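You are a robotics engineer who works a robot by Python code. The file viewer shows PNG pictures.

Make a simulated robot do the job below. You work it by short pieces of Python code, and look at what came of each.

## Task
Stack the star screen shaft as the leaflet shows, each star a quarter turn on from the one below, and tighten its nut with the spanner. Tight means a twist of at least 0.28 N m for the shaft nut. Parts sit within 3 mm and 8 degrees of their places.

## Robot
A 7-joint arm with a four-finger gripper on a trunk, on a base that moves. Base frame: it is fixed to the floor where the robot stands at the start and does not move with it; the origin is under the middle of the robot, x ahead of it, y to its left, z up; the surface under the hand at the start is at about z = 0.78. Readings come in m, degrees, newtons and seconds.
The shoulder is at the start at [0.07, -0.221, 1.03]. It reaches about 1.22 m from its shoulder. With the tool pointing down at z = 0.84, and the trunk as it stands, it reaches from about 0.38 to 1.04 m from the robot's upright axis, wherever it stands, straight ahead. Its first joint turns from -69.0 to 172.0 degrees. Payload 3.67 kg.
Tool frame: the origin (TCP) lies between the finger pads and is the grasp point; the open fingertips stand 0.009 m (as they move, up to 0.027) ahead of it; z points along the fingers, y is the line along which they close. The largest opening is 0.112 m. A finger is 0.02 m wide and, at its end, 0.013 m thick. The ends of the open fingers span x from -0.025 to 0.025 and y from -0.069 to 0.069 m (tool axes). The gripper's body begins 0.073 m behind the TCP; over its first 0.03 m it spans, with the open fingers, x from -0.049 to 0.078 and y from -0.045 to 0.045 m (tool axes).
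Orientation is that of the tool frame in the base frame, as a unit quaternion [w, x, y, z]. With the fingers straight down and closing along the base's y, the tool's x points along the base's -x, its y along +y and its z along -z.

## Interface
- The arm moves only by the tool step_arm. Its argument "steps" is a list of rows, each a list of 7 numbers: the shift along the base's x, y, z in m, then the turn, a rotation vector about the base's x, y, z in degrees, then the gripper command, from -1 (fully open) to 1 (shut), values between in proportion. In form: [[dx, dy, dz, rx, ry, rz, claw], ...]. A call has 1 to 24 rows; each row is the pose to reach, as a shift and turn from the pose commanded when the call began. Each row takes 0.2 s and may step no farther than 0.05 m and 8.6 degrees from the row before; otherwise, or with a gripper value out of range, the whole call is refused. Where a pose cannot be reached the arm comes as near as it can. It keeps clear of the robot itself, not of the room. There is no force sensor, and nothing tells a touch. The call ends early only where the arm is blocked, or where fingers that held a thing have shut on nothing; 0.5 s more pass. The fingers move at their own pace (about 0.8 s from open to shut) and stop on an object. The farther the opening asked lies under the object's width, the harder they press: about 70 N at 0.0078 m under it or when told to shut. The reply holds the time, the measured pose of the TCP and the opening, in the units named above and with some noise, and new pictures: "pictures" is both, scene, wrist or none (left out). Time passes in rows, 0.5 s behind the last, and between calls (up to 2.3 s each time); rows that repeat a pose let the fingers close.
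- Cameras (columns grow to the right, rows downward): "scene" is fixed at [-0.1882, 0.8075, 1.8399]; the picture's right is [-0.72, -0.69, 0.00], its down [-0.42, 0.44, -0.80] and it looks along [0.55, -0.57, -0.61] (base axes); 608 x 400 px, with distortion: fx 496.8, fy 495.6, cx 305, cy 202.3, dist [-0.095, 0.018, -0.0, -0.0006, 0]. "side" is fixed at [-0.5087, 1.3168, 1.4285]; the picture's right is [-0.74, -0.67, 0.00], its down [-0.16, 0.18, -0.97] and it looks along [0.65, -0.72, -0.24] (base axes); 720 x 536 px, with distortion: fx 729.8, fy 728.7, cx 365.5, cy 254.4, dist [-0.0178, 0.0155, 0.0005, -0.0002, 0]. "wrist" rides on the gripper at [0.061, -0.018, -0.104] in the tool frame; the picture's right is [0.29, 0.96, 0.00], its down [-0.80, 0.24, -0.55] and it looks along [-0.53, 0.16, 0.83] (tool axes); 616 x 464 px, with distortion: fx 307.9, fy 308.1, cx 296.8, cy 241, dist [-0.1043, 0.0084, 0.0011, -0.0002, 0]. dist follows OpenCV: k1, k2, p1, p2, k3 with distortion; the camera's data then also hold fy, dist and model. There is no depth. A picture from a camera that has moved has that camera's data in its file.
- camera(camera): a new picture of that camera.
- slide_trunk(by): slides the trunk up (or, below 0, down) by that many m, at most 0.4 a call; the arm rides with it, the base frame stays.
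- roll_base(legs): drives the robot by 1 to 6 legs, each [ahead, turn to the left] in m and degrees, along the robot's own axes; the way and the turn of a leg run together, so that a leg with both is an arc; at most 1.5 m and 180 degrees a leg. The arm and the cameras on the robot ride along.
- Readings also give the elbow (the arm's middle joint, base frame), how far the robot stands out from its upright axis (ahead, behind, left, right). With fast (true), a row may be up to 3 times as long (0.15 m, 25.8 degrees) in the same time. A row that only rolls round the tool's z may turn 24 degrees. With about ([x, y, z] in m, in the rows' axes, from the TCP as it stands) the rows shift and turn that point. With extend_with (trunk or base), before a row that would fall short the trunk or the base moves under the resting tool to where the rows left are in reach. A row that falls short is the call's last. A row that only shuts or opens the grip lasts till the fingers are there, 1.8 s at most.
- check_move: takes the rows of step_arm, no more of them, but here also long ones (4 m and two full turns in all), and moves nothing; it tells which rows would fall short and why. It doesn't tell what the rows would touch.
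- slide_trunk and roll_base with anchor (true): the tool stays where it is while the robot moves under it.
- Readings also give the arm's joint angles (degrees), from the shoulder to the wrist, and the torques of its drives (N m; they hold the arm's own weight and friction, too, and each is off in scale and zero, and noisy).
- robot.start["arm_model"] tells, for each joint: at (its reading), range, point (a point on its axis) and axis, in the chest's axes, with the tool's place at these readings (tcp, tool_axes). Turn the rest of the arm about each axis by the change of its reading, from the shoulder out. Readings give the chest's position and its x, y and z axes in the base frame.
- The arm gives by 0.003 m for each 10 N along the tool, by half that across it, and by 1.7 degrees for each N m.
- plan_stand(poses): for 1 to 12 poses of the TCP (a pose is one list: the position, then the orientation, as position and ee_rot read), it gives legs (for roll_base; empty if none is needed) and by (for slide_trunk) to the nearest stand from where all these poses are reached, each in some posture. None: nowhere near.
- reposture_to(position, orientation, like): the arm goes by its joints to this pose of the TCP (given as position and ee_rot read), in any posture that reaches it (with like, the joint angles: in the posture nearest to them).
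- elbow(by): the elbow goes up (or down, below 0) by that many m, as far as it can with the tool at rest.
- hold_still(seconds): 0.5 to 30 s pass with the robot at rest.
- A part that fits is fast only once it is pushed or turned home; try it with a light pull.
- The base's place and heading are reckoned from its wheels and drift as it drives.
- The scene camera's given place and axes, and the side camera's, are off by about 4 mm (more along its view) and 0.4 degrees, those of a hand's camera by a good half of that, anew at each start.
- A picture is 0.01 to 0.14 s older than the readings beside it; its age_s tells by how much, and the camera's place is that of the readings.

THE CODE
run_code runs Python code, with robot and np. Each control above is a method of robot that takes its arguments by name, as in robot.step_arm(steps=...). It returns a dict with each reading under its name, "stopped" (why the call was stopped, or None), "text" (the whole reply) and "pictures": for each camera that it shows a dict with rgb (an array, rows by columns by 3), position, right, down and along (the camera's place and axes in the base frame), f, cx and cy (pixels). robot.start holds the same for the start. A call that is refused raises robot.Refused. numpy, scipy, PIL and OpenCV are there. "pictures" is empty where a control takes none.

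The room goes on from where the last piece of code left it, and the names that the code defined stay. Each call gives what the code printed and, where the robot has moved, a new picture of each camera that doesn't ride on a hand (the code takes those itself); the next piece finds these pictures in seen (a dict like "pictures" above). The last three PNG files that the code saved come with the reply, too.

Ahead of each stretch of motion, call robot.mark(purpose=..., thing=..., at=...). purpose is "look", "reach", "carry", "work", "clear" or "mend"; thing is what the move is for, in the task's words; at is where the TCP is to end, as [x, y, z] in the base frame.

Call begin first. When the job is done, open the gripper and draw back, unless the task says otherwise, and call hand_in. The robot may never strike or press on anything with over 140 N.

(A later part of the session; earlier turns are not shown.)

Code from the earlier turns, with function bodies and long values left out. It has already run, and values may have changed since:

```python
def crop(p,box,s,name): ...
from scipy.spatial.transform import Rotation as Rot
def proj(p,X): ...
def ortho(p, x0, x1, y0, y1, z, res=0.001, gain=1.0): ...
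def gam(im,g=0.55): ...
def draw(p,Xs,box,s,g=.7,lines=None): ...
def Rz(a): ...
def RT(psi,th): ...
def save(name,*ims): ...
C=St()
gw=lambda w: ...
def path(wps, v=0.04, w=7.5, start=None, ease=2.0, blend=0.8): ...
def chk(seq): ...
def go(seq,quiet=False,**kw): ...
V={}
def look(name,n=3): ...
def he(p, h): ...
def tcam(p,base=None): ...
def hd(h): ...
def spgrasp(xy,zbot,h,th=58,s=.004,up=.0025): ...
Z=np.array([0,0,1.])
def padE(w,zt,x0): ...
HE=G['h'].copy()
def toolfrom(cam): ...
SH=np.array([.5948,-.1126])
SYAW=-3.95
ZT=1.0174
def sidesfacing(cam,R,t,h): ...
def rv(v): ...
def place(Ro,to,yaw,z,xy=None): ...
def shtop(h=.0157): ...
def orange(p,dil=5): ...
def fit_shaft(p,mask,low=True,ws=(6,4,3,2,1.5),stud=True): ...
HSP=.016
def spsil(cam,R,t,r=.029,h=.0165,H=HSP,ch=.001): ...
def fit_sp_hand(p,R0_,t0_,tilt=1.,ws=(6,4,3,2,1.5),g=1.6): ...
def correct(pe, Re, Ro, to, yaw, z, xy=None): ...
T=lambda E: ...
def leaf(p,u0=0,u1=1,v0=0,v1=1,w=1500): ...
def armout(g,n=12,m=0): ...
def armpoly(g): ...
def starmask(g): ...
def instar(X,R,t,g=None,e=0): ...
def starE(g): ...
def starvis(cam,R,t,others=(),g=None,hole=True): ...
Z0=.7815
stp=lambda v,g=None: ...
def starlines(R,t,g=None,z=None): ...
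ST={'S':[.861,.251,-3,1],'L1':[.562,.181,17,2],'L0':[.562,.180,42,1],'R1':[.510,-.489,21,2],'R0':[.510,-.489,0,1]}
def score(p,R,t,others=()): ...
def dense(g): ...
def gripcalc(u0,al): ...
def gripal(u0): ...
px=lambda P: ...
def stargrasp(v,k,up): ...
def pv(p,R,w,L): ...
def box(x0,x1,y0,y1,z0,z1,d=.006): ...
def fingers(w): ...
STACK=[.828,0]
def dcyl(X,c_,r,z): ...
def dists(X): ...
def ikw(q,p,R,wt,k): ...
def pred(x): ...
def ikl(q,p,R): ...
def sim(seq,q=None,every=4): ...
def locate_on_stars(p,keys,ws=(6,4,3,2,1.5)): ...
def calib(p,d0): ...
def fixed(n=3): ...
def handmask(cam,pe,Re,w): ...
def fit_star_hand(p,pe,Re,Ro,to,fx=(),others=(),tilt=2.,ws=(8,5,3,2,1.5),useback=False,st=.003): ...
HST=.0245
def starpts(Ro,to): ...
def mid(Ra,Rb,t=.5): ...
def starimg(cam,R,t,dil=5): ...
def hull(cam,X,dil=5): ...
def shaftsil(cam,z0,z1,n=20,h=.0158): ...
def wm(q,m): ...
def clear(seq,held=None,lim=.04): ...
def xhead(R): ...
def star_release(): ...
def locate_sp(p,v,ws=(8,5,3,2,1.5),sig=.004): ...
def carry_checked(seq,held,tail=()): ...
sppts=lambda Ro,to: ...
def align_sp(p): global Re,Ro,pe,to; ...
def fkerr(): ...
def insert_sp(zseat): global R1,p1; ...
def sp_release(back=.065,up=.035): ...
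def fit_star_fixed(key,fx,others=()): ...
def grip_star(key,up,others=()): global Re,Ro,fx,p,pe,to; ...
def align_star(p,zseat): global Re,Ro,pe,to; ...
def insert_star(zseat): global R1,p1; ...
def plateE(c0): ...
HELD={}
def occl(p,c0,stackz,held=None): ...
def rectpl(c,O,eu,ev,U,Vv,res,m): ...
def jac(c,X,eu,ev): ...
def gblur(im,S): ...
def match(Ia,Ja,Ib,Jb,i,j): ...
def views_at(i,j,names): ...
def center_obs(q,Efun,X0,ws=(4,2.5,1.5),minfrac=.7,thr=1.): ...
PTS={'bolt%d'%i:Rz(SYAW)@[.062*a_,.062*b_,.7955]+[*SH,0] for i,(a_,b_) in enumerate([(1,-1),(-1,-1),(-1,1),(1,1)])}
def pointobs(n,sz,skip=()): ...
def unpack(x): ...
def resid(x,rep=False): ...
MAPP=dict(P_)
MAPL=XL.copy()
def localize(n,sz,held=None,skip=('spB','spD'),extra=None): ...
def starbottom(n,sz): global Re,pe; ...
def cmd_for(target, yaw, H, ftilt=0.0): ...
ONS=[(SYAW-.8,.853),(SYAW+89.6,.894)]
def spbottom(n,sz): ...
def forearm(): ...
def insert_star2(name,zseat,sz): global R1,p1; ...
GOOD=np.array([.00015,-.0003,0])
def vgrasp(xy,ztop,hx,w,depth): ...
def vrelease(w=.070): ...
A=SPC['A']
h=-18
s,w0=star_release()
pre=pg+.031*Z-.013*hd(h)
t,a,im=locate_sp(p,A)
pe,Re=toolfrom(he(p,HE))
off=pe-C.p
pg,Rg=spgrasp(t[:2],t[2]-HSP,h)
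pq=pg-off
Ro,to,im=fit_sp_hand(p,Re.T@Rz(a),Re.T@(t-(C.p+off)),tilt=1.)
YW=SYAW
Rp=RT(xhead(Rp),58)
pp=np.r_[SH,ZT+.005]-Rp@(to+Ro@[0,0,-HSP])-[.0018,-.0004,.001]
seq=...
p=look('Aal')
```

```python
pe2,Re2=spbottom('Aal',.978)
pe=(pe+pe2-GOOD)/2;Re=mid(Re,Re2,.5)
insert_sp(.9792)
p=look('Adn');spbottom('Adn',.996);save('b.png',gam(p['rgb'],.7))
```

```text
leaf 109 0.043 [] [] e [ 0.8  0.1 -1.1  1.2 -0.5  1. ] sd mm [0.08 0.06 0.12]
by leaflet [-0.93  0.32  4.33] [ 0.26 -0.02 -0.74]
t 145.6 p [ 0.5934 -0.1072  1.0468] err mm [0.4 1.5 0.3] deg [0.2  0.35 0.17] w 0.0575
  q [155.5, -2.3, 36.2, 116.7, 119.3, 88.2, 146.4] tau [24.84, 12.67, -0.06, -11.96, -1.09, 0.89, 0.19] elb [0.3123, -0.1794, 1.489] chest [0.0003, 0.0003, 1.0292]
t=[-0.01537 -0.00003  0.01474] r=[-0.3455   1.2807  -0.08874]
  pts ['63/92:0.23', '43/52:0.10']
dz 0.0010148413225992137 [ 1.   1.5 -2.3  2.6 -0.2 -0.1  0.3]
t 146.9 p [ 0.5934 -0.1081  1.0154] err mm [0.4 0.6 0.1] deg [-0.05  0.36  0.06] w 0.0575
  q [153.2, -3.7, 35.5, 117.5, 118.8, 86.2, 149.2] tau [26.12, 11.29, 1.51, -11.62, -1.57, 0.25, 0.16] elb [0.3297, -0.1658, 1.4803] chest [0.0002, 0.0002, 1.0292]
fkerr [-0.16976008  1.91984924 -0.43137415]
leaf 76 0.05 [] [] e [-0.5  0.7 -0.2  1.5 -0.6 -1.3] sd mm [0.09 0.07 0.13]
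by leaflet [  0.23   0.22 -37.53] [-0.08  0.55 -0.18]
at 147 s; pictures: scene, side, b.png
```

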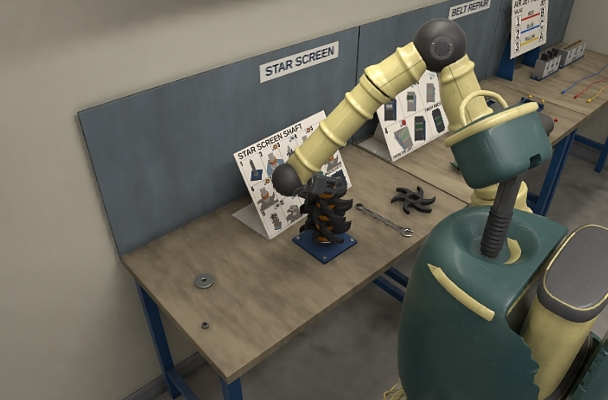

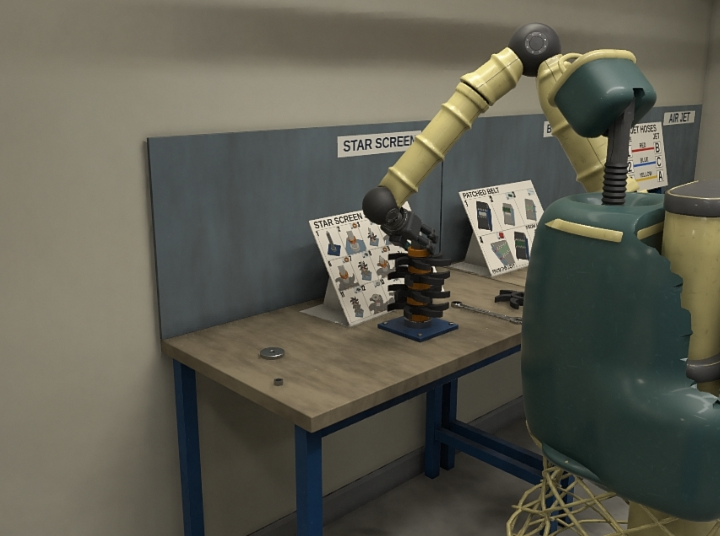

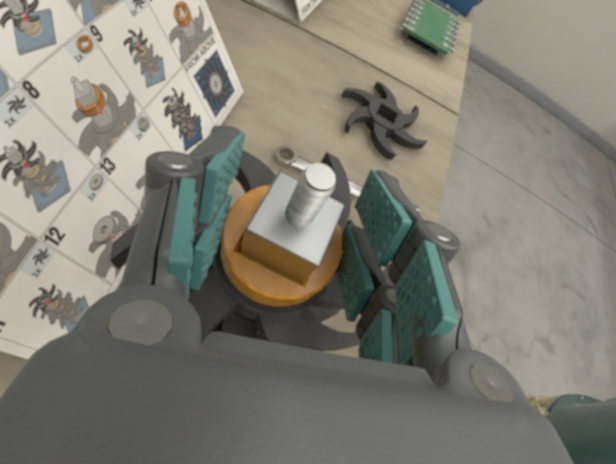

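```python
STACK[:]=[.996,0]
cam=localize('Adn',.996)
v=ST['R0'];ims=[]
for k in range(3):
    ims.append(draw(cam,starlines(*stp([v[0],v[1],v[2]+60*k,1])),np.array([335,72,435,172]),5,.55))
save('a.png',*ims)
save('b.png',gam(ortho(cam,.40,.62,-.60,-.38,Z0+.024,.0003),.6),gam(ortho(localize('Aal',.978),.40,.62,-.60,-.38,Z0+.024,.0003),.6))
print(ONS)
```

```text
leaf 76 0.05 [] [] e [-0.5  0.7 -0.2  1.5 -0.6 -1.3] sd mm [0.09 0.07 0.13]
leaf 109 0.043 [] [] e [ 0.8  0.1 -1.1  1.2 -0.5  1. ] sd mm [0.08 0.06 0.12]
[(-4.75, 0.853), (85.64999999999999, 0.894), (-3.95, 0.936), (86.05, 0.978)]
at 147 s; pictures: a.png, b.png
```

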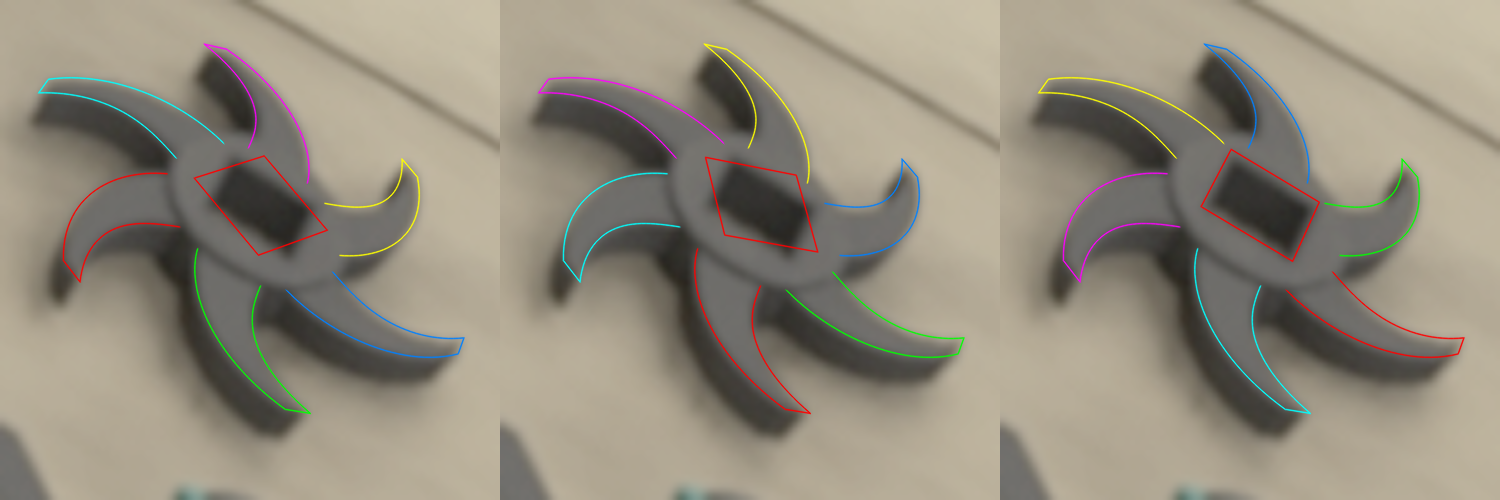

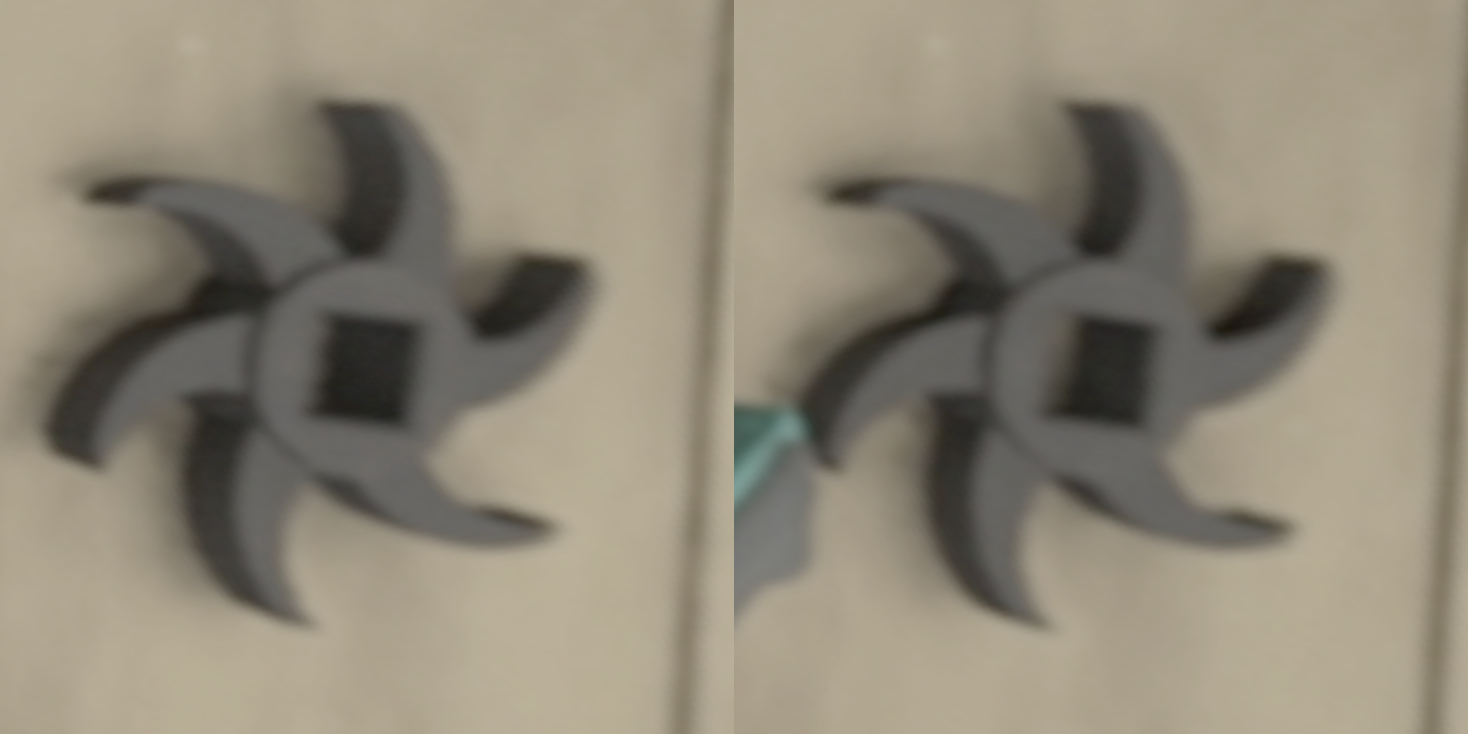

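```python
ST['R0']=[float(v[0]),float(v[1]),float(v[2]-60),1]
s,w0=sp_release()
for KK in (-2,-1):
    pg,Rg,hx=stargrasp(ST['R0'],KK,.002);pre=pg+.03*Z;print(KK,hx,pg)
    seq=s+path([(C.p-.012*hd(xhead(C.R))+.05*Z,None,gw(.072),.025),(C.p+.085*Z,mid(C.R,Rg,.1),gw(.07)),([.57,-.24,1.09],mid(C.R,Rg,.4),gw(.05)),(pre+.07*Z+[.01,.04,0],Rg,gw(.028)),(pre,Rg,gw(.028),.02)],start=s[-1])
    q=sim(seq);clear(seq);chk(seq+[(pg,Rg,gw(.028))])
```

```text
-2 -101.80337036440937 [ 0.45622185 -0.55134065  0.81455461]
3 [ 0.592 -0.102  1.046] [155.  -3.  36. 117. 120.  88. 147.] elb [ 0.31 -0.17  1.49] sw 12 d_shaft 0.210
7 [ 0.578 -0.192  1.094] [162.  16.  34. 120. 123.  83. 143.] elb [ 0.25 -0.34  1.5 ] sw 25 d_shaft 0.231
11 [ 0.537 -0.325  1.035] [166.  44.  27. 128. 116.  81. 144.] elb [ 0.2  -0.57  1.39] sw 52 d_shaft 0.232
15 [ 0.49  -0.449  0.955] [166.  87.  32. 129. 103. 100. 141.] elb [ 0.11 -0.74  1.07] sw 97 d_shaft 0.278
19 [ 0.461 -0.531  0.881] [162. 110.  40. 126.  96. 111. 131.] elb [ 0.05 -0.72  0.88] sw 117 d_shaft 0.425
22 [ 0.456 -0.551  0.845] [159. 113.  41. 125.  91. 111. 126.] elb [ 0.03 -0.71  0.85] sw 118 d_shaft 0.492
23 {('fing', 'shaft'): (0.0125, 0), ('fing', 'stack'): (0.0029, 0), ('fing', 'R0'): (0.0132, 22), ('fing', 'table'): (0.0318, 22)}
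24 every row is in reach
-1 -41.80337036440937 [ 0.53546992 -0.56714402  0.81455461]
3 [ 0.592 -0.102  1.046] [155.  -3.  37. 117. 120.  88. 147.] elb [ 0.31 -0.17  1.49] sw 12 d_shaft 0.210
7 [ 0.579 -0.19   1.094] [161.  19.  37. 122. 118.  84. 128.] elb [ 0.26 -0.37  1.5 ] sw 28 d_shaft 0.232
11 [ 0.562 -0.329  1.036] [164.  44.  28. 126. 114.  80. 107.] elb [ 0.21 -0.57  1.39] sw 53 d_shaft 0.234
15 [ 0.551 -0.461  0.955] [166.  70.  21. 120. 111.  88.  82.] elb [ 0.15 -0.71  1.21] sw 76 d_shaft 0.274
19 [ 0.541 -0.546  0.881] [166.  84.  18. 113. 107.  96.  67.] elb [ 0.12 -0.74  1.08] sw 88 d_shaft 0.410
22 [ 0.535 -0.567  0.845] [166.  89.  17. 112. 102.  97.  65.] elb [ 0.11 -0.74  1.04] sw 91 d_shaft 0.473
23 {('fing', 'shaft'): (0.0125, 0), ('fing', 'stack'): (0.0029, 0), ('fing', 'R0'): (0.0132, 22), ('fing', 'table'): (0.0318, 22)}
24 every row is in reach
at 147 s; pictures: scene, side
```

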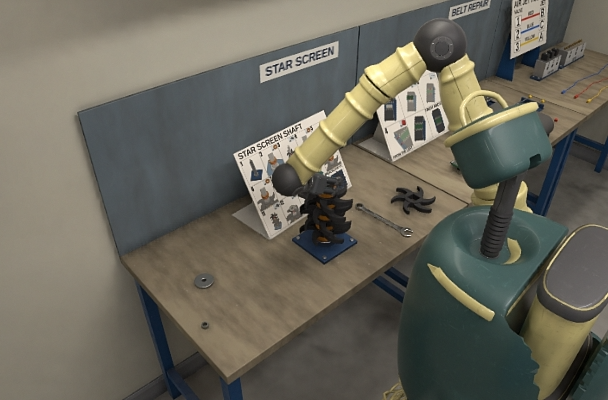

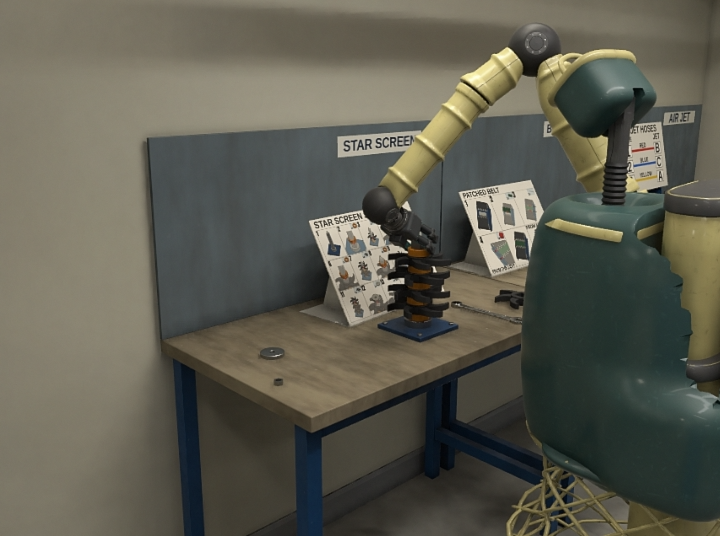

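```python
print(list(MAPP))
def camat(p_,R_):
    q=dict(tcam(V['Adn']));q['position']=p_+R_@q['position']
    for k in ('right','down','along'): q[k]=R_@q[k]
    return q
for KK in (-2,-1,1):
    pg,Rg,hx=stargrasp(ST['R0'],KK,.002);pre=pg+.03*Z;print(KK,hx,pg)
    Rs_,ts_=stp(ST['R0']);Ro_,to_=Rg.T@Rs_,Rg.T@(ts_-pg)
    pp,Rp=place(Ro_,to_,SYAW-180*(KK>0),ZT+.003+HST)
    cam=camat(pp,Rp);X=np.array(MAPL);uv=proj(cam,X);d_=(X-cam['position']);ok=(uv[:,0]>8)&(uv[:,0]<608)&(uv[:,1]>8)&(uv[:,1]<340)&(d_@cam['along']/np.linalg.norm(d_,axis=1)>.55)
    print(pp,xhead(Rp),ok.sum(),uv[ok].round(0).tolist()[:30])
    seq=s+path([(C.p-.012*hd(xhead(C.R))+.05*Z,None,gw(.072),.025),(C.p+.085*Z,mid(C.R,Rg,.1),gw(.07)),([.57,-.24,1.09],mid(C.R,Rg,.4),gw(.05)),(pre+.07*Z+[.01,.04,0],Rg,gw(.028)),(pre,Rg,gw(.028),.02)],start=s[-1])
    q=sim(seq+[(pg,Rg,1)],every=100)
    seq2=path([(pg+.06*Z,None,None,.03),([.55,-.40,1.04],mid(Rg,Rp,.5),None),(pp+.048*Z,Rp,None),(pp+.032*Z,Rp,None,.02),(pp,Rp,None,.012)],start=(pg,Rg,1))
    sim(seq2,q,8);chk(seq+seq2)
```

```text
['bolt0', 'bolt1', 'bolt2', 'bolt3', 'spA', 'spB', 'spC', 'spD', 'stud', 'sq', 'stS', 'stR1']
-2 -101.80337036440937 [ 0.45622185 -0.55134065  0.81455461]
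[ 0.54446863 -0.1758199   1.0538379 ] -99.05000000000007 103 [[155.0, 173.0], [153.0, 162.0], [150.0, 151.0], [148.0, 139.0], [145.0, 126.0], [143.0, 113.0], [134.0, 69.0], [132.0, 53.0], [129.0, 37.0], [142.0, 168.0], [139.0, 156.0], [136.0, 144.0], [133.0, 131.0], [130.0, 117.0], [127.0, 103.0], [124.0, 88.0], [121.0, 73.0], [118.0, 56.0], [114.0, 39.0], [111.0, 20.0], [131.0, 173.0], [128.0, 161.0], [124.0, 149.0], [121.0, 136.0], [118.0, 122.0], [114.0, 108.0], [110.0, 93.0], [106.0, 76.0], [102.0, 58.0], [99.0, 41.0]]
23 [ 0.456 -0.551  0.815] [158. 115.  39. 125.  88. 109. 125.] elb [ 0.02 -0.7   0.84] sw 117 d_shaft 0.210
7 [ 0.536 -0.422  1.016] [162.  79.  37. 121. 116.  91. 139.] elb [ 0.14 -0.73  1.14] sw 91 d_shaft 0.403
15 [ 0.544 -0.176  1.081] [154.  50.  48. 124. 133.  72. 154.] elb [ 0.25 -0.6   1.34] sw 64 d_shaft 0.278
18 [ 0.544 -0.176  1.054] [153.  50.  47. 125. 131.  70. 155.] elb [ 0.25 -0.6   1.34] sw 64 d_shaft 0.254
42 every row is in reach
-1 -41.80337036440937 [ 0.53546992 -0.56714402  0.81455461]
[ 0.62438436 -0.1877982   1.0538379 ] -39.050000000000075 10 [[113.0, 34.0], [125.0, 26.0], [137.0, 18.0], [150.0, 9.0], [112.0, 21.0], [125.0, 12.0], [99.0, 15.0], [72.0, 19.0], [84.0, 9.0], [56.0, 13.0]]
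23 [ 0.535 -0.567  0.815] [164.  90.  15. 112. 100.  94.  64.] elb [ 0.11 -0.74  1.04] sw 89 d_shaft 0.210
7 [ 0.548 -0.422  1.018] [163.  67.  28. 116. 124.  92.  75.] elb [ 0.17 -0.69  1.23] sw 77 d_shaft 0.386
15 [ 0.624 -0.188  1.08 ] [149.  40.  43. 109. 141.  79.  83.] elb [ 0.31 -0.54  1.37] sw 56 d_shaft 0.278
18 [ 0.624 -0.188  1.054] [148.  40.  42. 110. 140.  77.  83.] elb [ 0.31 -0.54  1.37] sw 55 d_shaft 0.254
42 every row is in reach
1 78.19662963559063 [ 0.56284215 -0.42988234  0.81455461]
[ 0.54446863 -0.1758199   1.0538379 ] -99.05000000000005 103 [[155.0, 173.0], [153.0, 162.0], [150.0, 151.0], [148.0, 139.0], [145.0, 126.0], [143.0, 113.0], [134.0, 69.0], [132.0, 53.0], [129.0, 37.0], [142.0, 168.0], [139.0, 156.0], [136.0, 144.0], [133.0, 131.0], [130.0, 117.0], [127.0, 103.0], [124.0, 88.0], [121.0, 73.0], [118.0, 56.0], [114.0, 39.0], [111.0, 20.0], [131.0, 173.0], [128.0, 161.0], [124.0, 149.0], [121.0, 136.0], [118.0, 122.0], [114.0, 108.0], [110.0, 93.0], [106.0, 76.0], [102.0, 58.0], [99.0, 41.0]]
32 [ 0.563 -0.43   0.815] [146.  63.  23. 125.  95.  76. -31.] elb [ 0.24 -0.68  1.22] sw 64 d_shaft 0.210
7 [ 0.557 -0.417  0.946] [157.  60.  24. 120. 114.  86.  -0.] elb [ 0.21 -0.66  1.27] sw 65 d_shaft 0.277
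15 [ 0.549 -0.377  1.046] [166.  54.  23. 116. 132.  86.  53.] elb [ 0.18 -0.64  1.33] sw 63 d_shaft 0.308
23 [ 0.546 -0.226  1.088] [166.  45.  30. 121. 143.  71. 120.] elb [ 0.19 -0.57  1.39] sw 55 d_shaft 0.304
30 [ 0.544 -0.176  1.054] [164.  40.  31. 125. 141.  60. 144.] elb [ 0.21 -0.54  1.42] sw 49 d_shaft 0.254
63 every row is in reach
at 147 s; pictures: scene, side
```

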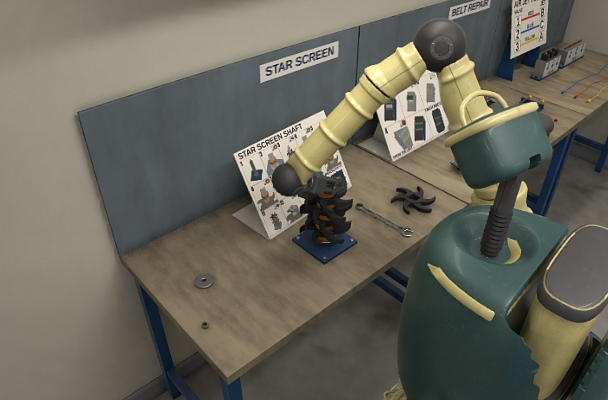

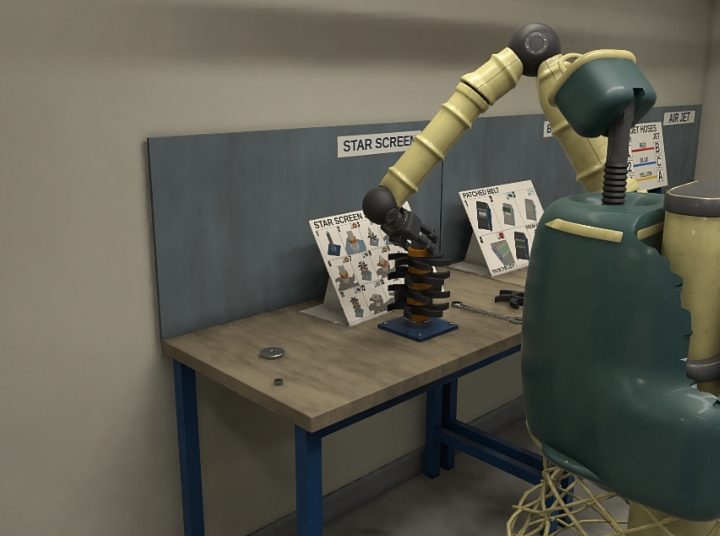

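```python
for k in ('spA','spC','spB','spD','stS','stR1'): PTS.pop(k,None)
KK=-2
pg,Rg,hx=stargrasp(ST['R0'],KK,.002);pre=pg+.03*Z-[.001,-.001,0]
seq=s+path([(C.p-.012*hd(xhead(C.R))+.05*Z,None,gw(.072),.025),(C.p+.085*Z,mid(C.R,Rg,.1),gw(.07)),([.57,-.24,1.09],mid(C.R,Rg,.4),gw(.05)),(pre+.07*Z+[.01,.04,0],Rg,gw(.028)),(pre,Rg,gw(.028),.02)],start=s[-1])
robot.mark(purpose='clear',thing='fifth spacer',at=[float(a) for a in seq[5][0]])
go(seq[:1])
robot.mark(purpose='reach',thing='fifth star',at=[float(a) for a in pg])
go(seq[1:])
p=look('R0pre');pe,Re,im=locate_on_stars(p,['R0']);save('a.png',im);save('b.png',gam(p['rgb'],.7))
```

```text
t 147.4 p [ 0.5941 -0.1083  1.0158] err mm [ 1.1  0.4 -0.5] deg [ 0.13 -0.13  0.16] w 0.066
  q [153.4, -3.7, 35.4, 117.6, 118.5, 85.9, 149.6] tau [26.54, 12.01, 2.26, -12.71, -0.45, 0.92, -0.09] elb [0.3316, -0.1682, 1.4815] chest [0.0004, 0.0, 1.0291]
t 152.8 p [ 0.4556 -0.5508  0.8442] err mm [ 0.4 -0.5 -0.4] deg [-0.1   0.44 -0.23] w 0.0273
  q [143.8, 107.8, 50.9, 124.9, 94.9, 102.9, 126.4] tau [6.65, -34.37, 15.15, 0.84, 0.32, -0.22, 0.16] elb [0.0077, -0.7219, 0.9103] chest [0.0011, -0.0008, 1.0311]
e=[-0.00212  0.0019   0.00072  0.00076  0.0033  -0.00463]
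  pts ['94/145:0.18']
tool-cmd [2.34 1.21 0.76] [-0.05  0.25  0.05]  cam-cmd [ 0.78 -0.71 -0.07]
at 153 s; pictures: scene, side, a.png, b.png
```

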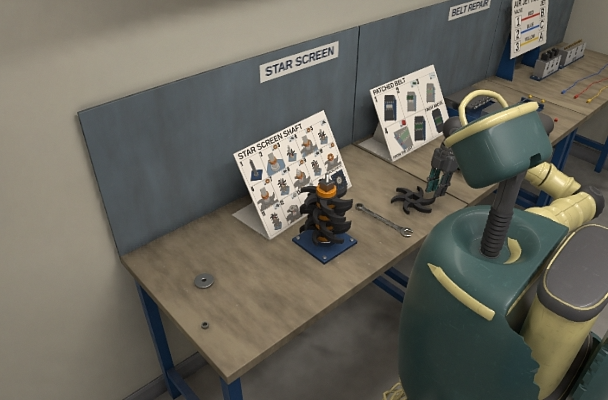

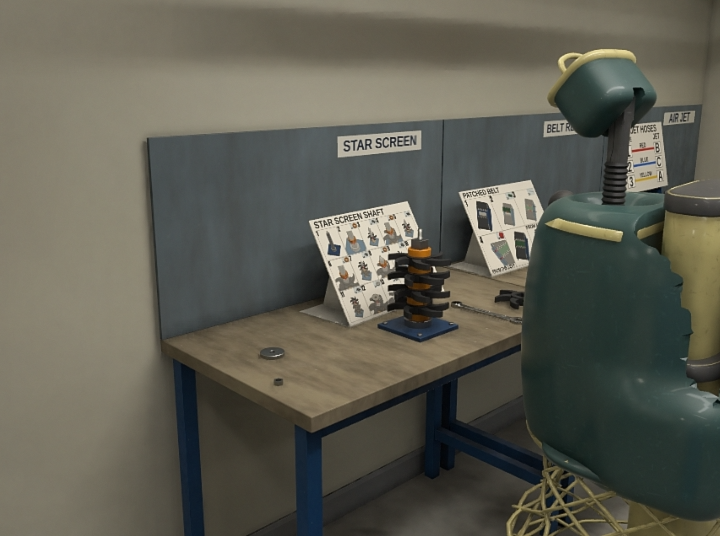

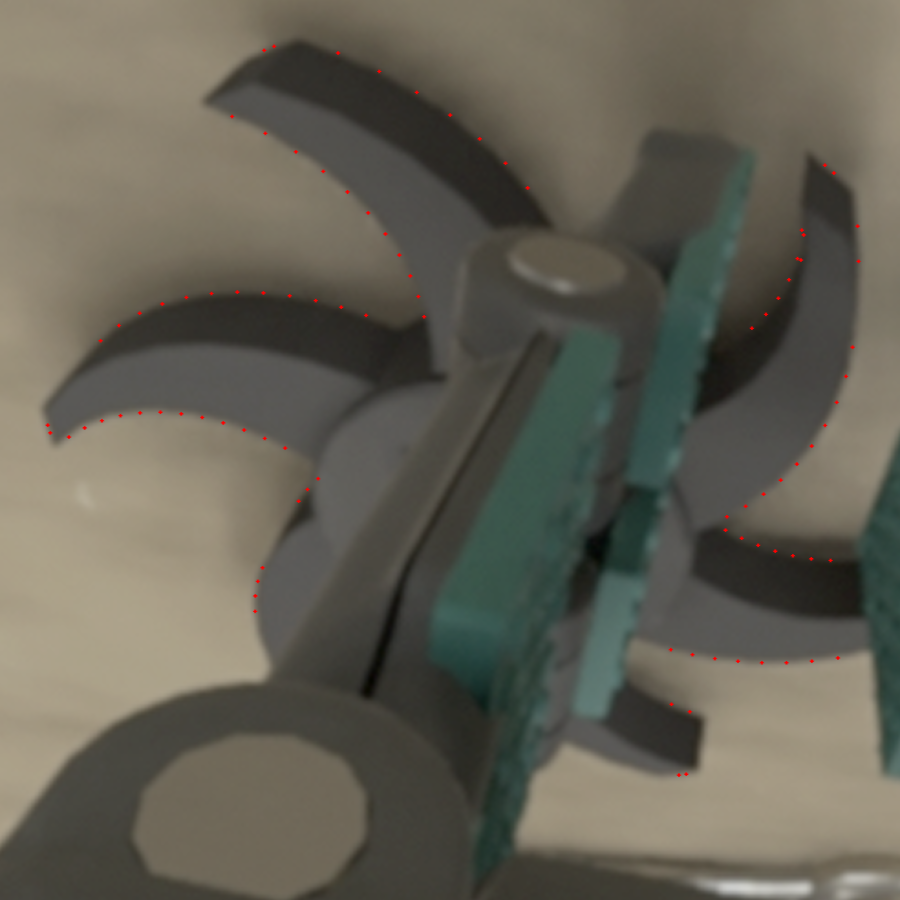

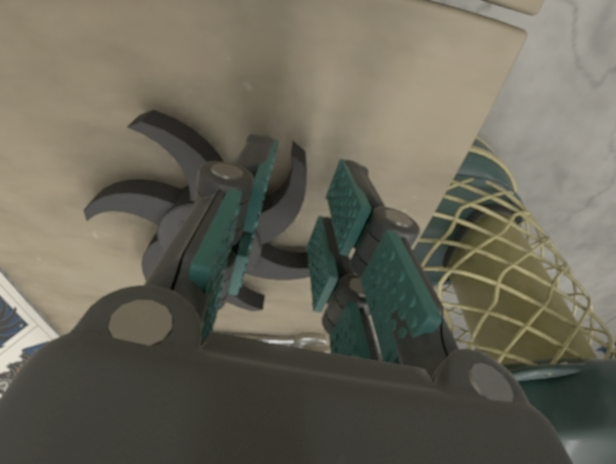

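```python
grip_star('R0',.002);print(C.p,C.last['gripper_width'])
```

```text
t 155.1 p [ 0.4543 -0.5518  0.8145] err mm [0.4 0.8 0.7] deg [ 0.26 -0.04  0.06] w 0.0159
  q [142.3, 109.2, 48.9, 124.9, 92.3, 100.3, 124.6] tau [6.07, -32.26, 14.2, -0.33, 0.15, -0.36, 0.16] elb [0.0013, -0.723, 0.9028] chest [0.0011, -0.0006, 1.0311]
fkerr [0.94874228 0.59179557 1.184562  ]
  pts ['65/138:0.12', '119/138:0.14', '52/82:0.24']
t=[-0.06845 -0.03832  0.02199] r=[ 0.00409 -0.00549 -0.00518] f=[ 0.00274 -0.00186  0.00249]
  pts ['65/137:0.14', '119/138:0.14', '53/83:0.24']
  change in hand mm [-1.44  1.2   0.14] deg [ 0.11 -0.06  1.38]
[ 0.45388429 -0.55255541  0.81379256] 0.0159
at 155 s; pictures: scene, side, b.png
```

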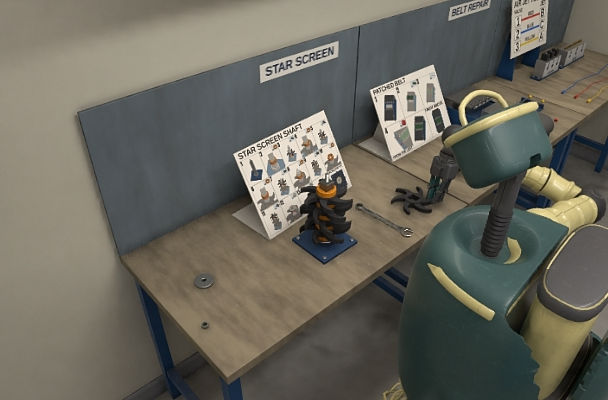

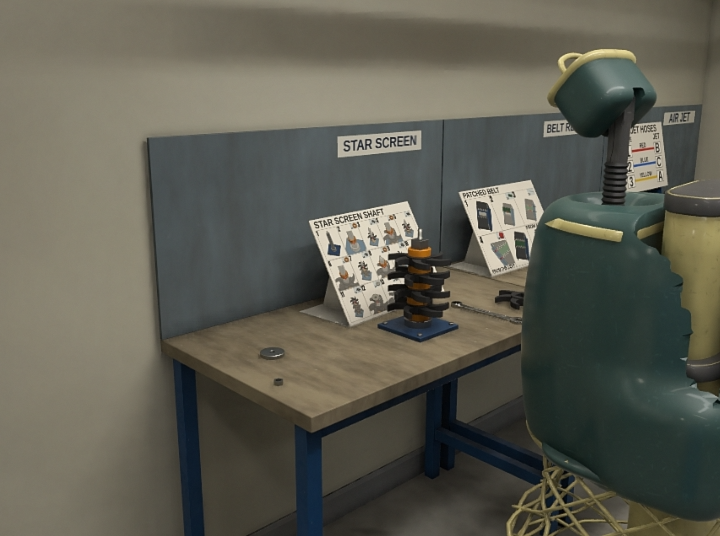

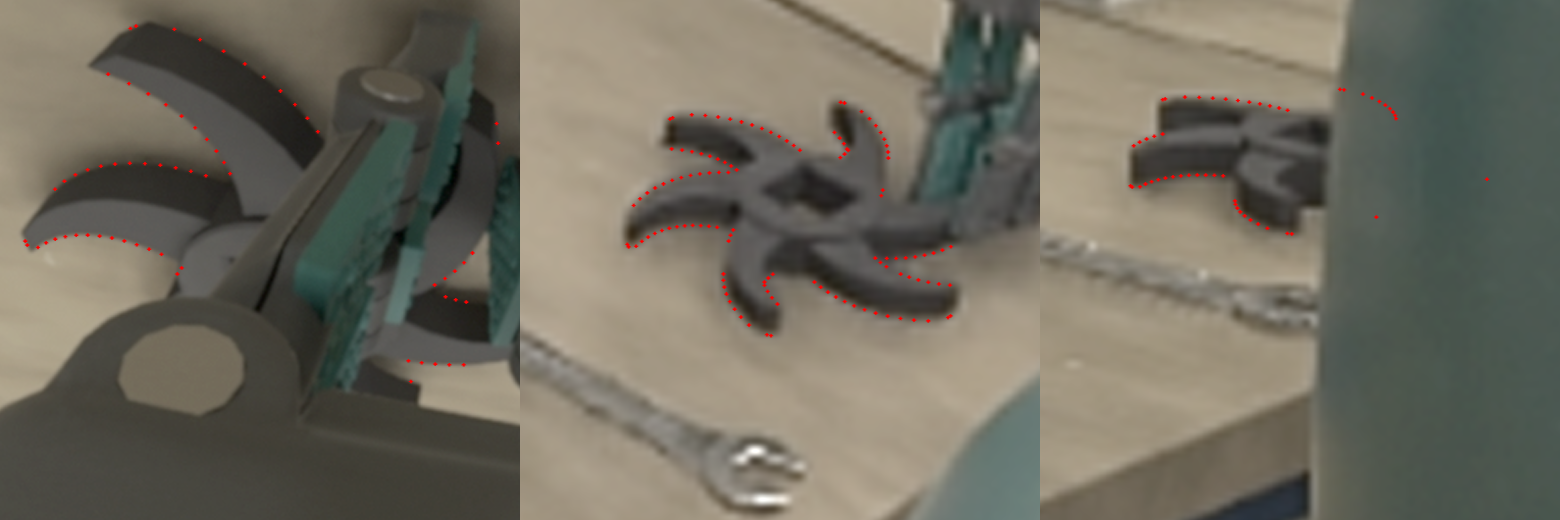

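```python
for n in ('L1al','L0al2','Sal','R1al'):
    if n in HELD: print(n,(HELD[n][1]*1e3).round(2),Rot.from_matrix(RT(0,-11)@HELD[n][0]).as_euler('xyz',degrees=True).round(2))
print((to*1e3).round(2),Rot.from_matrix(RT(0,-11)@Ro).as_euler('xyz',degrees=True).round(2))
ST.pop('R0');YW=SYAW;zseat=.996
pp,Rp=place(Ro,to,YW-.3,ZT+.003+HST);pp=pp+GOOD-[.0018,-.0008,.0003];print(pp,xhead(Rp))
seq=path([(C.p+.06*Z,None,None,.03),([.51,-.40,1.03],mid(C.R,Rp,.5),None),(pp+.052*Z+[-.005,-.08,0],Rp,None),(pp+.048*Z,Rp,None,.03),(pp+.032*Z,Rp,None,.012),(pp,Rp,None,.012)])
carry_checked(seq,starpts(Ro,to),[(pp-.025*Z,Rp,1.)]);sim(seq)
robot.mark(purpose='carry',thing='fifth star',at=[float(a) for a in pp-.025*Z])
hp_=starpts(Ro,to)
print([round(dists(hp_@R_.T+p_)['shaft'],4) for p_,R_,g_ in seq])
```

```text
L1al [-69.26 -39.32  20.27] [ 0.03 -0.05 95.14]
L0al2 [-68.54 -38.02  22.75] [  0.34  -0.07 156.86]
Sal [-69.3  -39.83  21.46] [ 0.08  0.26 95.14]
R1al [-69.32 -38.72  19.49] [ -0.16   0.21 -23.89]
[-68.45 -38.32  21.99] [ 0.18 -0.3  96.43]
[ 0.54230912 -0.17513011  1.05357488] -100.73233294154
21 {('fing', 'table'): (0.0061, 0), ('held', 'table'): (0.0036, 0), ('held', 'shaft'): (0.0084, 20), ('fing', 'shaft'): (0.0286, 20), ('held', 'stack'): (0.0241, 20), ('fing', 'stack'): (0.0399, 20)}
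every row is in reach
3 [ 0.464 -0.525  0.902] [146. 103.  53. 125. 101. 104. 131.] elb [ 0.04 -0.73  0.95] sw 109 d_shaft 0.480
7 [ 0.502 -0.422  1.008] [149.  85.  54. 125. 114.  97. 144.] elb [ 0.13 -0.74  1.08] sw 99 d_shaft 0.406
11 [ 0.53  -0.294  1.085] [149.  67.  57. 123. 125.  88. 153.] elb [ 0.21 -0.69  1.22] sw 85 d_shaft 0.347
15 [ 0.542 -0.181  1.099] [146.  54.  60. 123. 129.  80. 160.] elb [ 0.27 -0.62  1.3 ] sw 73 d_shaft 0.297
19 [ 0.542 -0.175  1.057] [144.  54.  59. 125. 126.  76. 162.] elb [ 0.28 -0.62  1.29] sw 72 d_shaft 0.257
20 [ 0.542 -0.175  1.054] [144.  54.  59. 126. 126.  76. 162.] elb [ 0.28 -0.62  1.29] sw 72 d_shaft 0.254
[np.float64(0.2983), np.float64(0.2983), np.float64(0.2913), np.float64(0.2699), np.float64(0.2433), np.float64(0.2168), np.float64(0.1902), np.float64(0.1634), np.float64(0.1339), np.float64(0.1013), np.float64(0.0712), np.float64(0.0512), np.float64(0.0316), np.float64(0.0293), np.float64(0.0227), np.float64(0.0282), np.float64(0.027), np.float64(0.0253), np.float64(0.0179), np.float64(0.0102), np.float64(0.0084)]
at 155 s; pictures: scene, side
```

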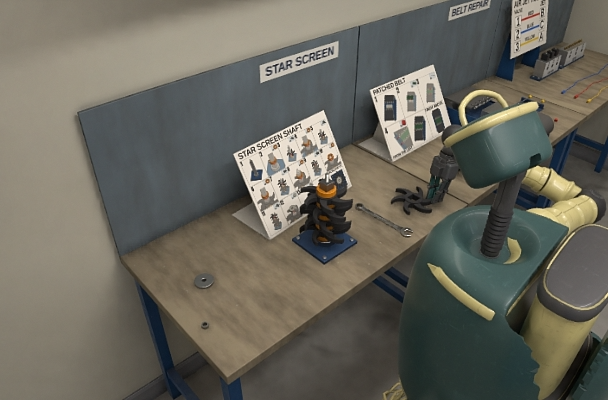

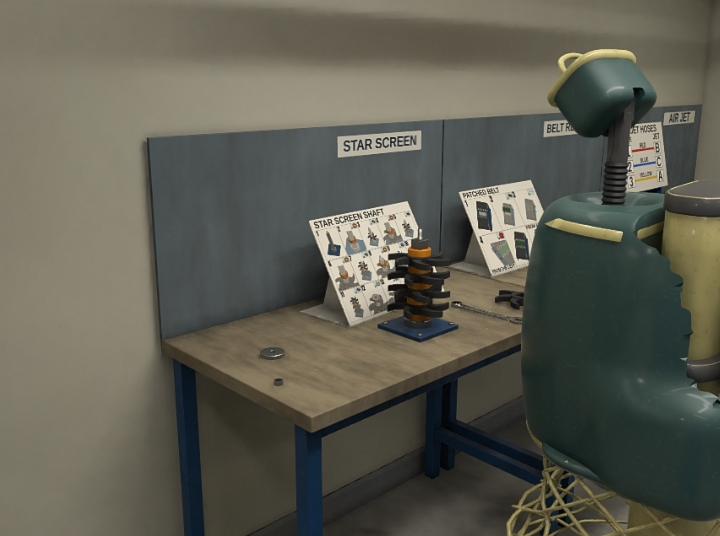

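```python
go(seq);p=look('R0al')
Ro,to,im=fit_star_hand(p,C.p,C.R,Ro,to,(),[(Rz(y),np.r_[SH,z]) for y,z in ONS],tilt=.3,ws=(3,2,1.5));save('a.png',im);save('b.png',gam(p['rgb'],.6))
b_=starbottom('R0al',.979)
```

```text
t 159.8 p [ 0.5433 -0.1758  1.0538] err mm [ 1.  -0.7  0.2] deg [ 0.05  0.18 -0.28] w 0.0159
  q [144.2, 53.9, 58.2, 125.4, 126.1, 75.6, 161.8] tau [24.25, -16.78, 14.42, -10.44, 0.18, -0.82, 0.2] elb [0.2797, -0.6228, 1.2866] chest [0.0012, -0.0006, 1.0308]
  pts ['48/105:0.11']
t=[-0.06959 -0.03868  0.02319] r=[-0.03763 -0.04151 -0.12639] f=[0. 0. 0.]
  pts ['48/105:0.10']
  change in hand mm [ 0.51  1.29 -0.97] deg [ 0.02  0.05 -0.48]
leaf 47 0.045 ['bolt0', 'bolt1'] [-0.3 -0.3  0.  -0.1] e [-0.2 -1.   0.4 -0.9  1.7  0.6] sd mm [0.14 0.18 0.15]
star bottom [ 0.86 -0.13  1.16] [ 0.06  0.29 -1.09] tool-cmd [ 1.73 -1.64 -0.4 ]
at 160 s; pictures: scene, side, a.png, b.png
```

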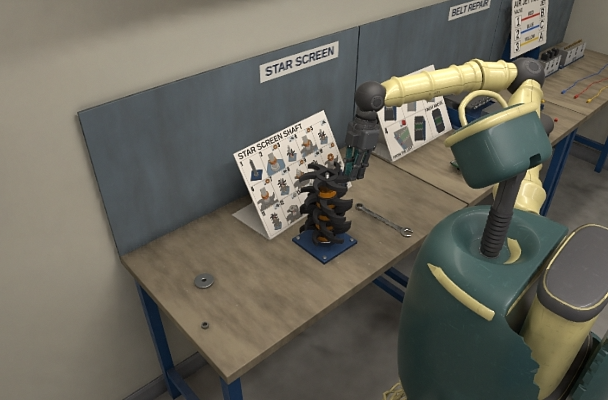

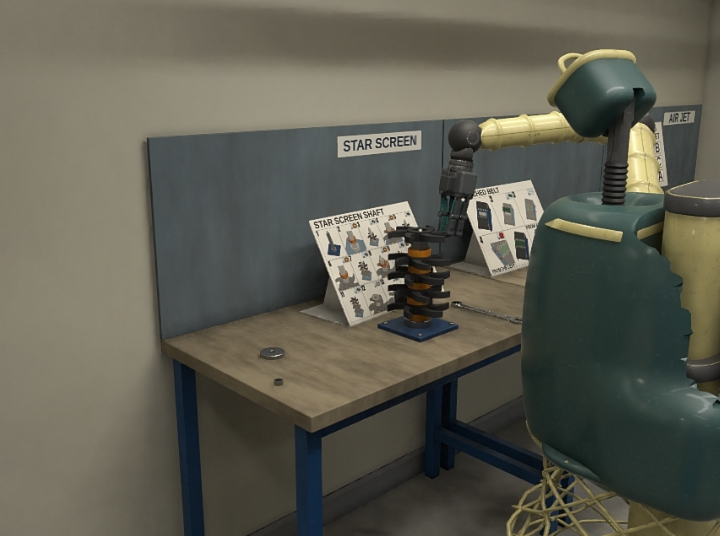

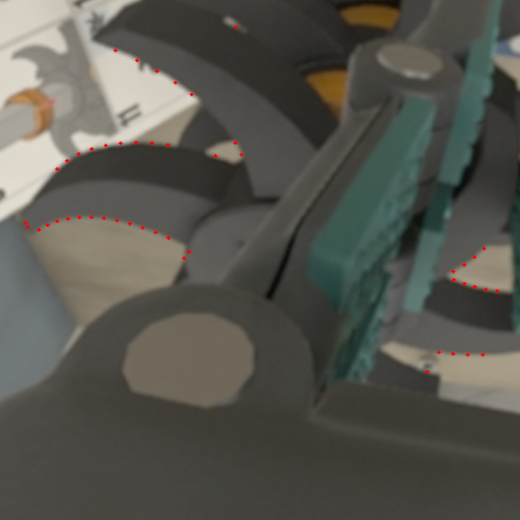

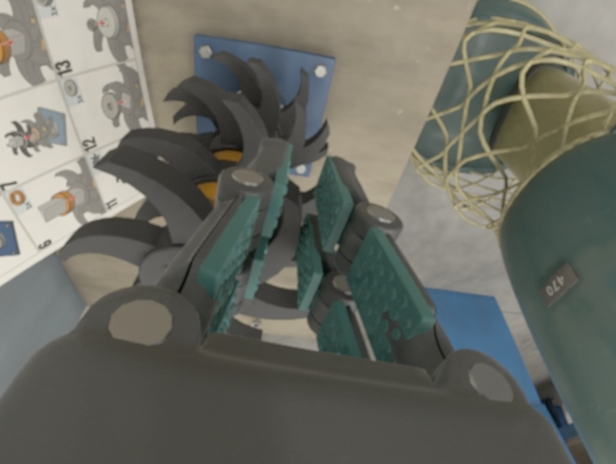

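```python
p1,R1=cmd_for(np.r_[SH,ZT]+GOOD+[-.0001,-.0001,0],YW-.45,HST);print((p1-C.p)*1e3)
go([(p1+.0008*Z,R1,1.),(p1-.0004*Z,R1,1.)]);look('R0al2');b_=starbottom('R0al2',.979)
if np.linalg.norm((b_-GOOD)[:2])<.0007: insert_star2('R0',zseat,.979)
```

```text
[-0.09091809 -0.84556578 -1.16048395]
t 160.7 p [ 0.5424 -0.1756  1.051 ] err mm [ 0.2  0.4 -1. ] deg [0.03 0.09 0.05] w 0.0159
  q [143.4, 54.0, 59.0, 125.4, 125.8, 75.9, 161.2] tau [23.16, -17.75, 14.15, -10.44, 0.24, -0.94, 0.07] elb [0.2847, -0.6232, 1.2822] chest [0.0001, -0.0011, 1.0293]
leaf 48 0.043 ['bolt0', 'bolt1'] [ 0.1  0.   0.  -0. ] e [-0.3 -0.1 -0.   0.2  1.9 -0.8] sd mm [0.14 0.17 0.15]
star bottom [ 0.03  0.99 -1.31] [ 0.03  0.4  -0.17] tool-cmd [ 2.1  -0.48 -1.18]
at 161 s; pictures: scene, side
```

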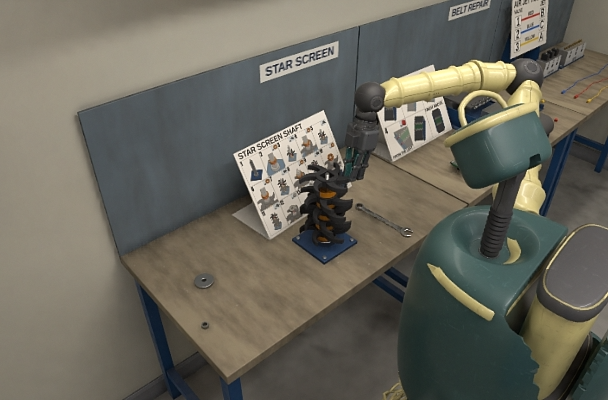

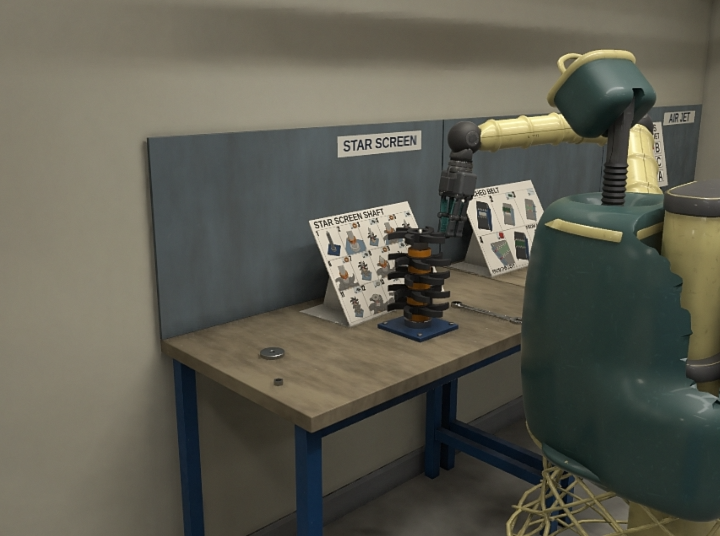

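```python
p1,R1=cmd_for(np.r_[SH,ZT]+GOOD+[-.0001,-.0001,0],YW-.3,HST);print((p1-C.p)*1e3)
go([(p1-.0012*Z,R1,1.)]);look('R0al3');b_=starbottom('R0al3',.979)
if np.linalg.norm((b_-GOOD)[:2])<.0006:
    p1,R1=cmd_for(np.r_[SH,ZT]+GOOD+[-.0001,-.0001,0],YW-.3,HST)
    go([(p1-.002*Z,R1,1.),(p1-.004*Z,R1,1.),(p1-.006*Z,R1,1.)]);look('R0in');b_=starbottom('R0in',.979)
    if b_[2]<-.0045:
        pb=C.p-(ZT+b_[2]-zseat+.001)*Z
        go(path([(pb,None,None,.008)]));look('R0dn');b_=starbottom('R0dn',.979);print(ZT+b_[2])
```

```text
[-0.13003273 -1.27281869  1.31297618]
t 161.4 p [ 0.5438 -0.176   1.0519] err mm [ 1.7  1.2 -0.2] deg [0.03 0.09 0.18] w 0.0159
  q [143.4, 54.1, 58.9, 125.3, 125.8, 76.0, 161.1] tau [23.16, -17.67, 12.6, -10.18, 0.19, -0.68, 0.06] elb [0.281, -0.6224, 1.2842] chest [0.0001, -0.001, 1.0293]
leaf 48 0.042 ['bolt0', 'bolt1'] [-0.2 -0.2 -0.   0. ] e [ 0.3  0.2 -0.3 -0.1  1.6 -0.6] sd mm [0.14 0.17 0.15]
star bottom [ 0.4  -0.08 -0.84] [ 0.08  0.34 -0.2 ] tool-cmd [ 2.52 -0.28 -0.92]
t 162.2 p [ 0.5432 -0.1772  1.0482] err mm [1.6 0.3 1.2] deg [ 0.96 -0.47  0.15] w 0.0159
  q [143.4, 54.9, 58.7, 125.9, 125.3, 75.0, 161.1] tau [21.63, -16.07, 10.02, -8.95, -0.06, 0.46, 0.29] elb [0.2784, -0.6311, 1.2789] chest [-0.0001, -0.0008, 1.0293]
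leaf 47 0.043 [] [] e [ 0.5 -0.6 -1.3  5.   4.1  0.4] sd mm [0.14 0.19 0.17]
star bottom [-0.15 -1.06 -2.93] [ 0.79 -0.13 -0.2 ] tool-cmd [ 2.15 -1.45  0.91]
at 162 s; pictures: scene, side
```

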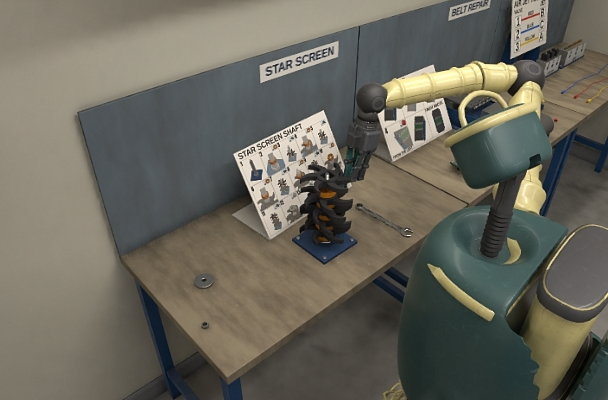

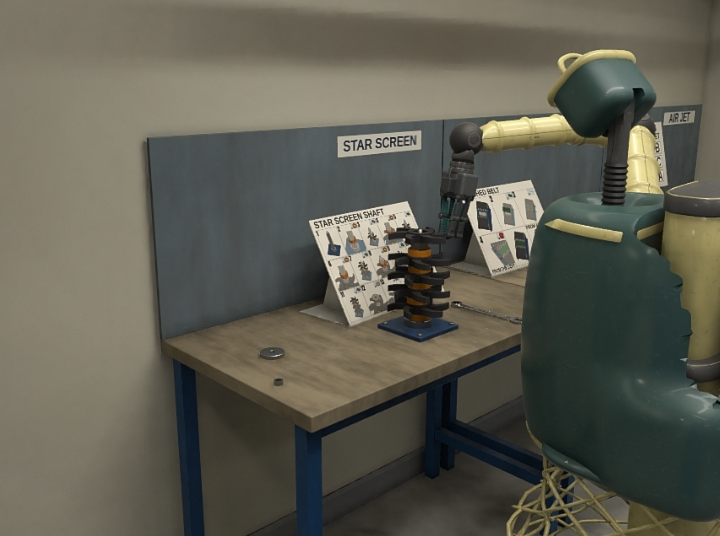

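```python
go([(C.p+[0,.0005,.0038],C.R,1.)]);p=look('R0al4')
Ro2,to2,im=fit_star_hand(p,C.p,C.R,Ro,to,(),[(Rz(y),np.r_[SH,z]) for y,z in ONS],tilt=.3,ws=(3,2,1.5))
b_=starbottom('R0al4',.979)
fx=fixed(5);crop(fx[0],(300,155,350,200),16,'a.png')
```

```text
t 162.7 p [ 0.54   -0.1771  1.0498] err mm [-1.6 -0.1 -1. ] deg [ 0.33 -0.22 -0.15] w 0.0159
  q [143.6, 54.6, 58.7, 125.8, 125.5, 75.5, 161.5] tau [23.64, -16.4, 12.37, -9.35, 0.19, -0.21, 0.16] elb [0.2777, -0.628, 1.2835] chest [0.0001, -0.0007, 1.0292]
  pts ['45/101:0.11']
t=[-0.06941 -0.03861  0.023  ] r=[ 0.00972 -0.01305 -0.00614] f=[0. 0. 0.]
  pts ['45/101:0.10']
  change in hand mm [-0.09 -0.2   0.15] deg [ 0.04 -0.08  0.01]
leaf 47 0.04 ['bolt0', 'bolt1'] [-0.1 -0.2  0.  -0. ] e [-0.5  0.1  2.1 -1.9  2.8 -1.8] sd mm [0.14 0.17 0.15]
star bottom [-0.69 -1.02 -2.25] [ 0.49  0.06 -0.54] tool-cmd [ 1.34 -1.44 -1.7 ]
at 163 s; pictures: scene, side, a.png
```

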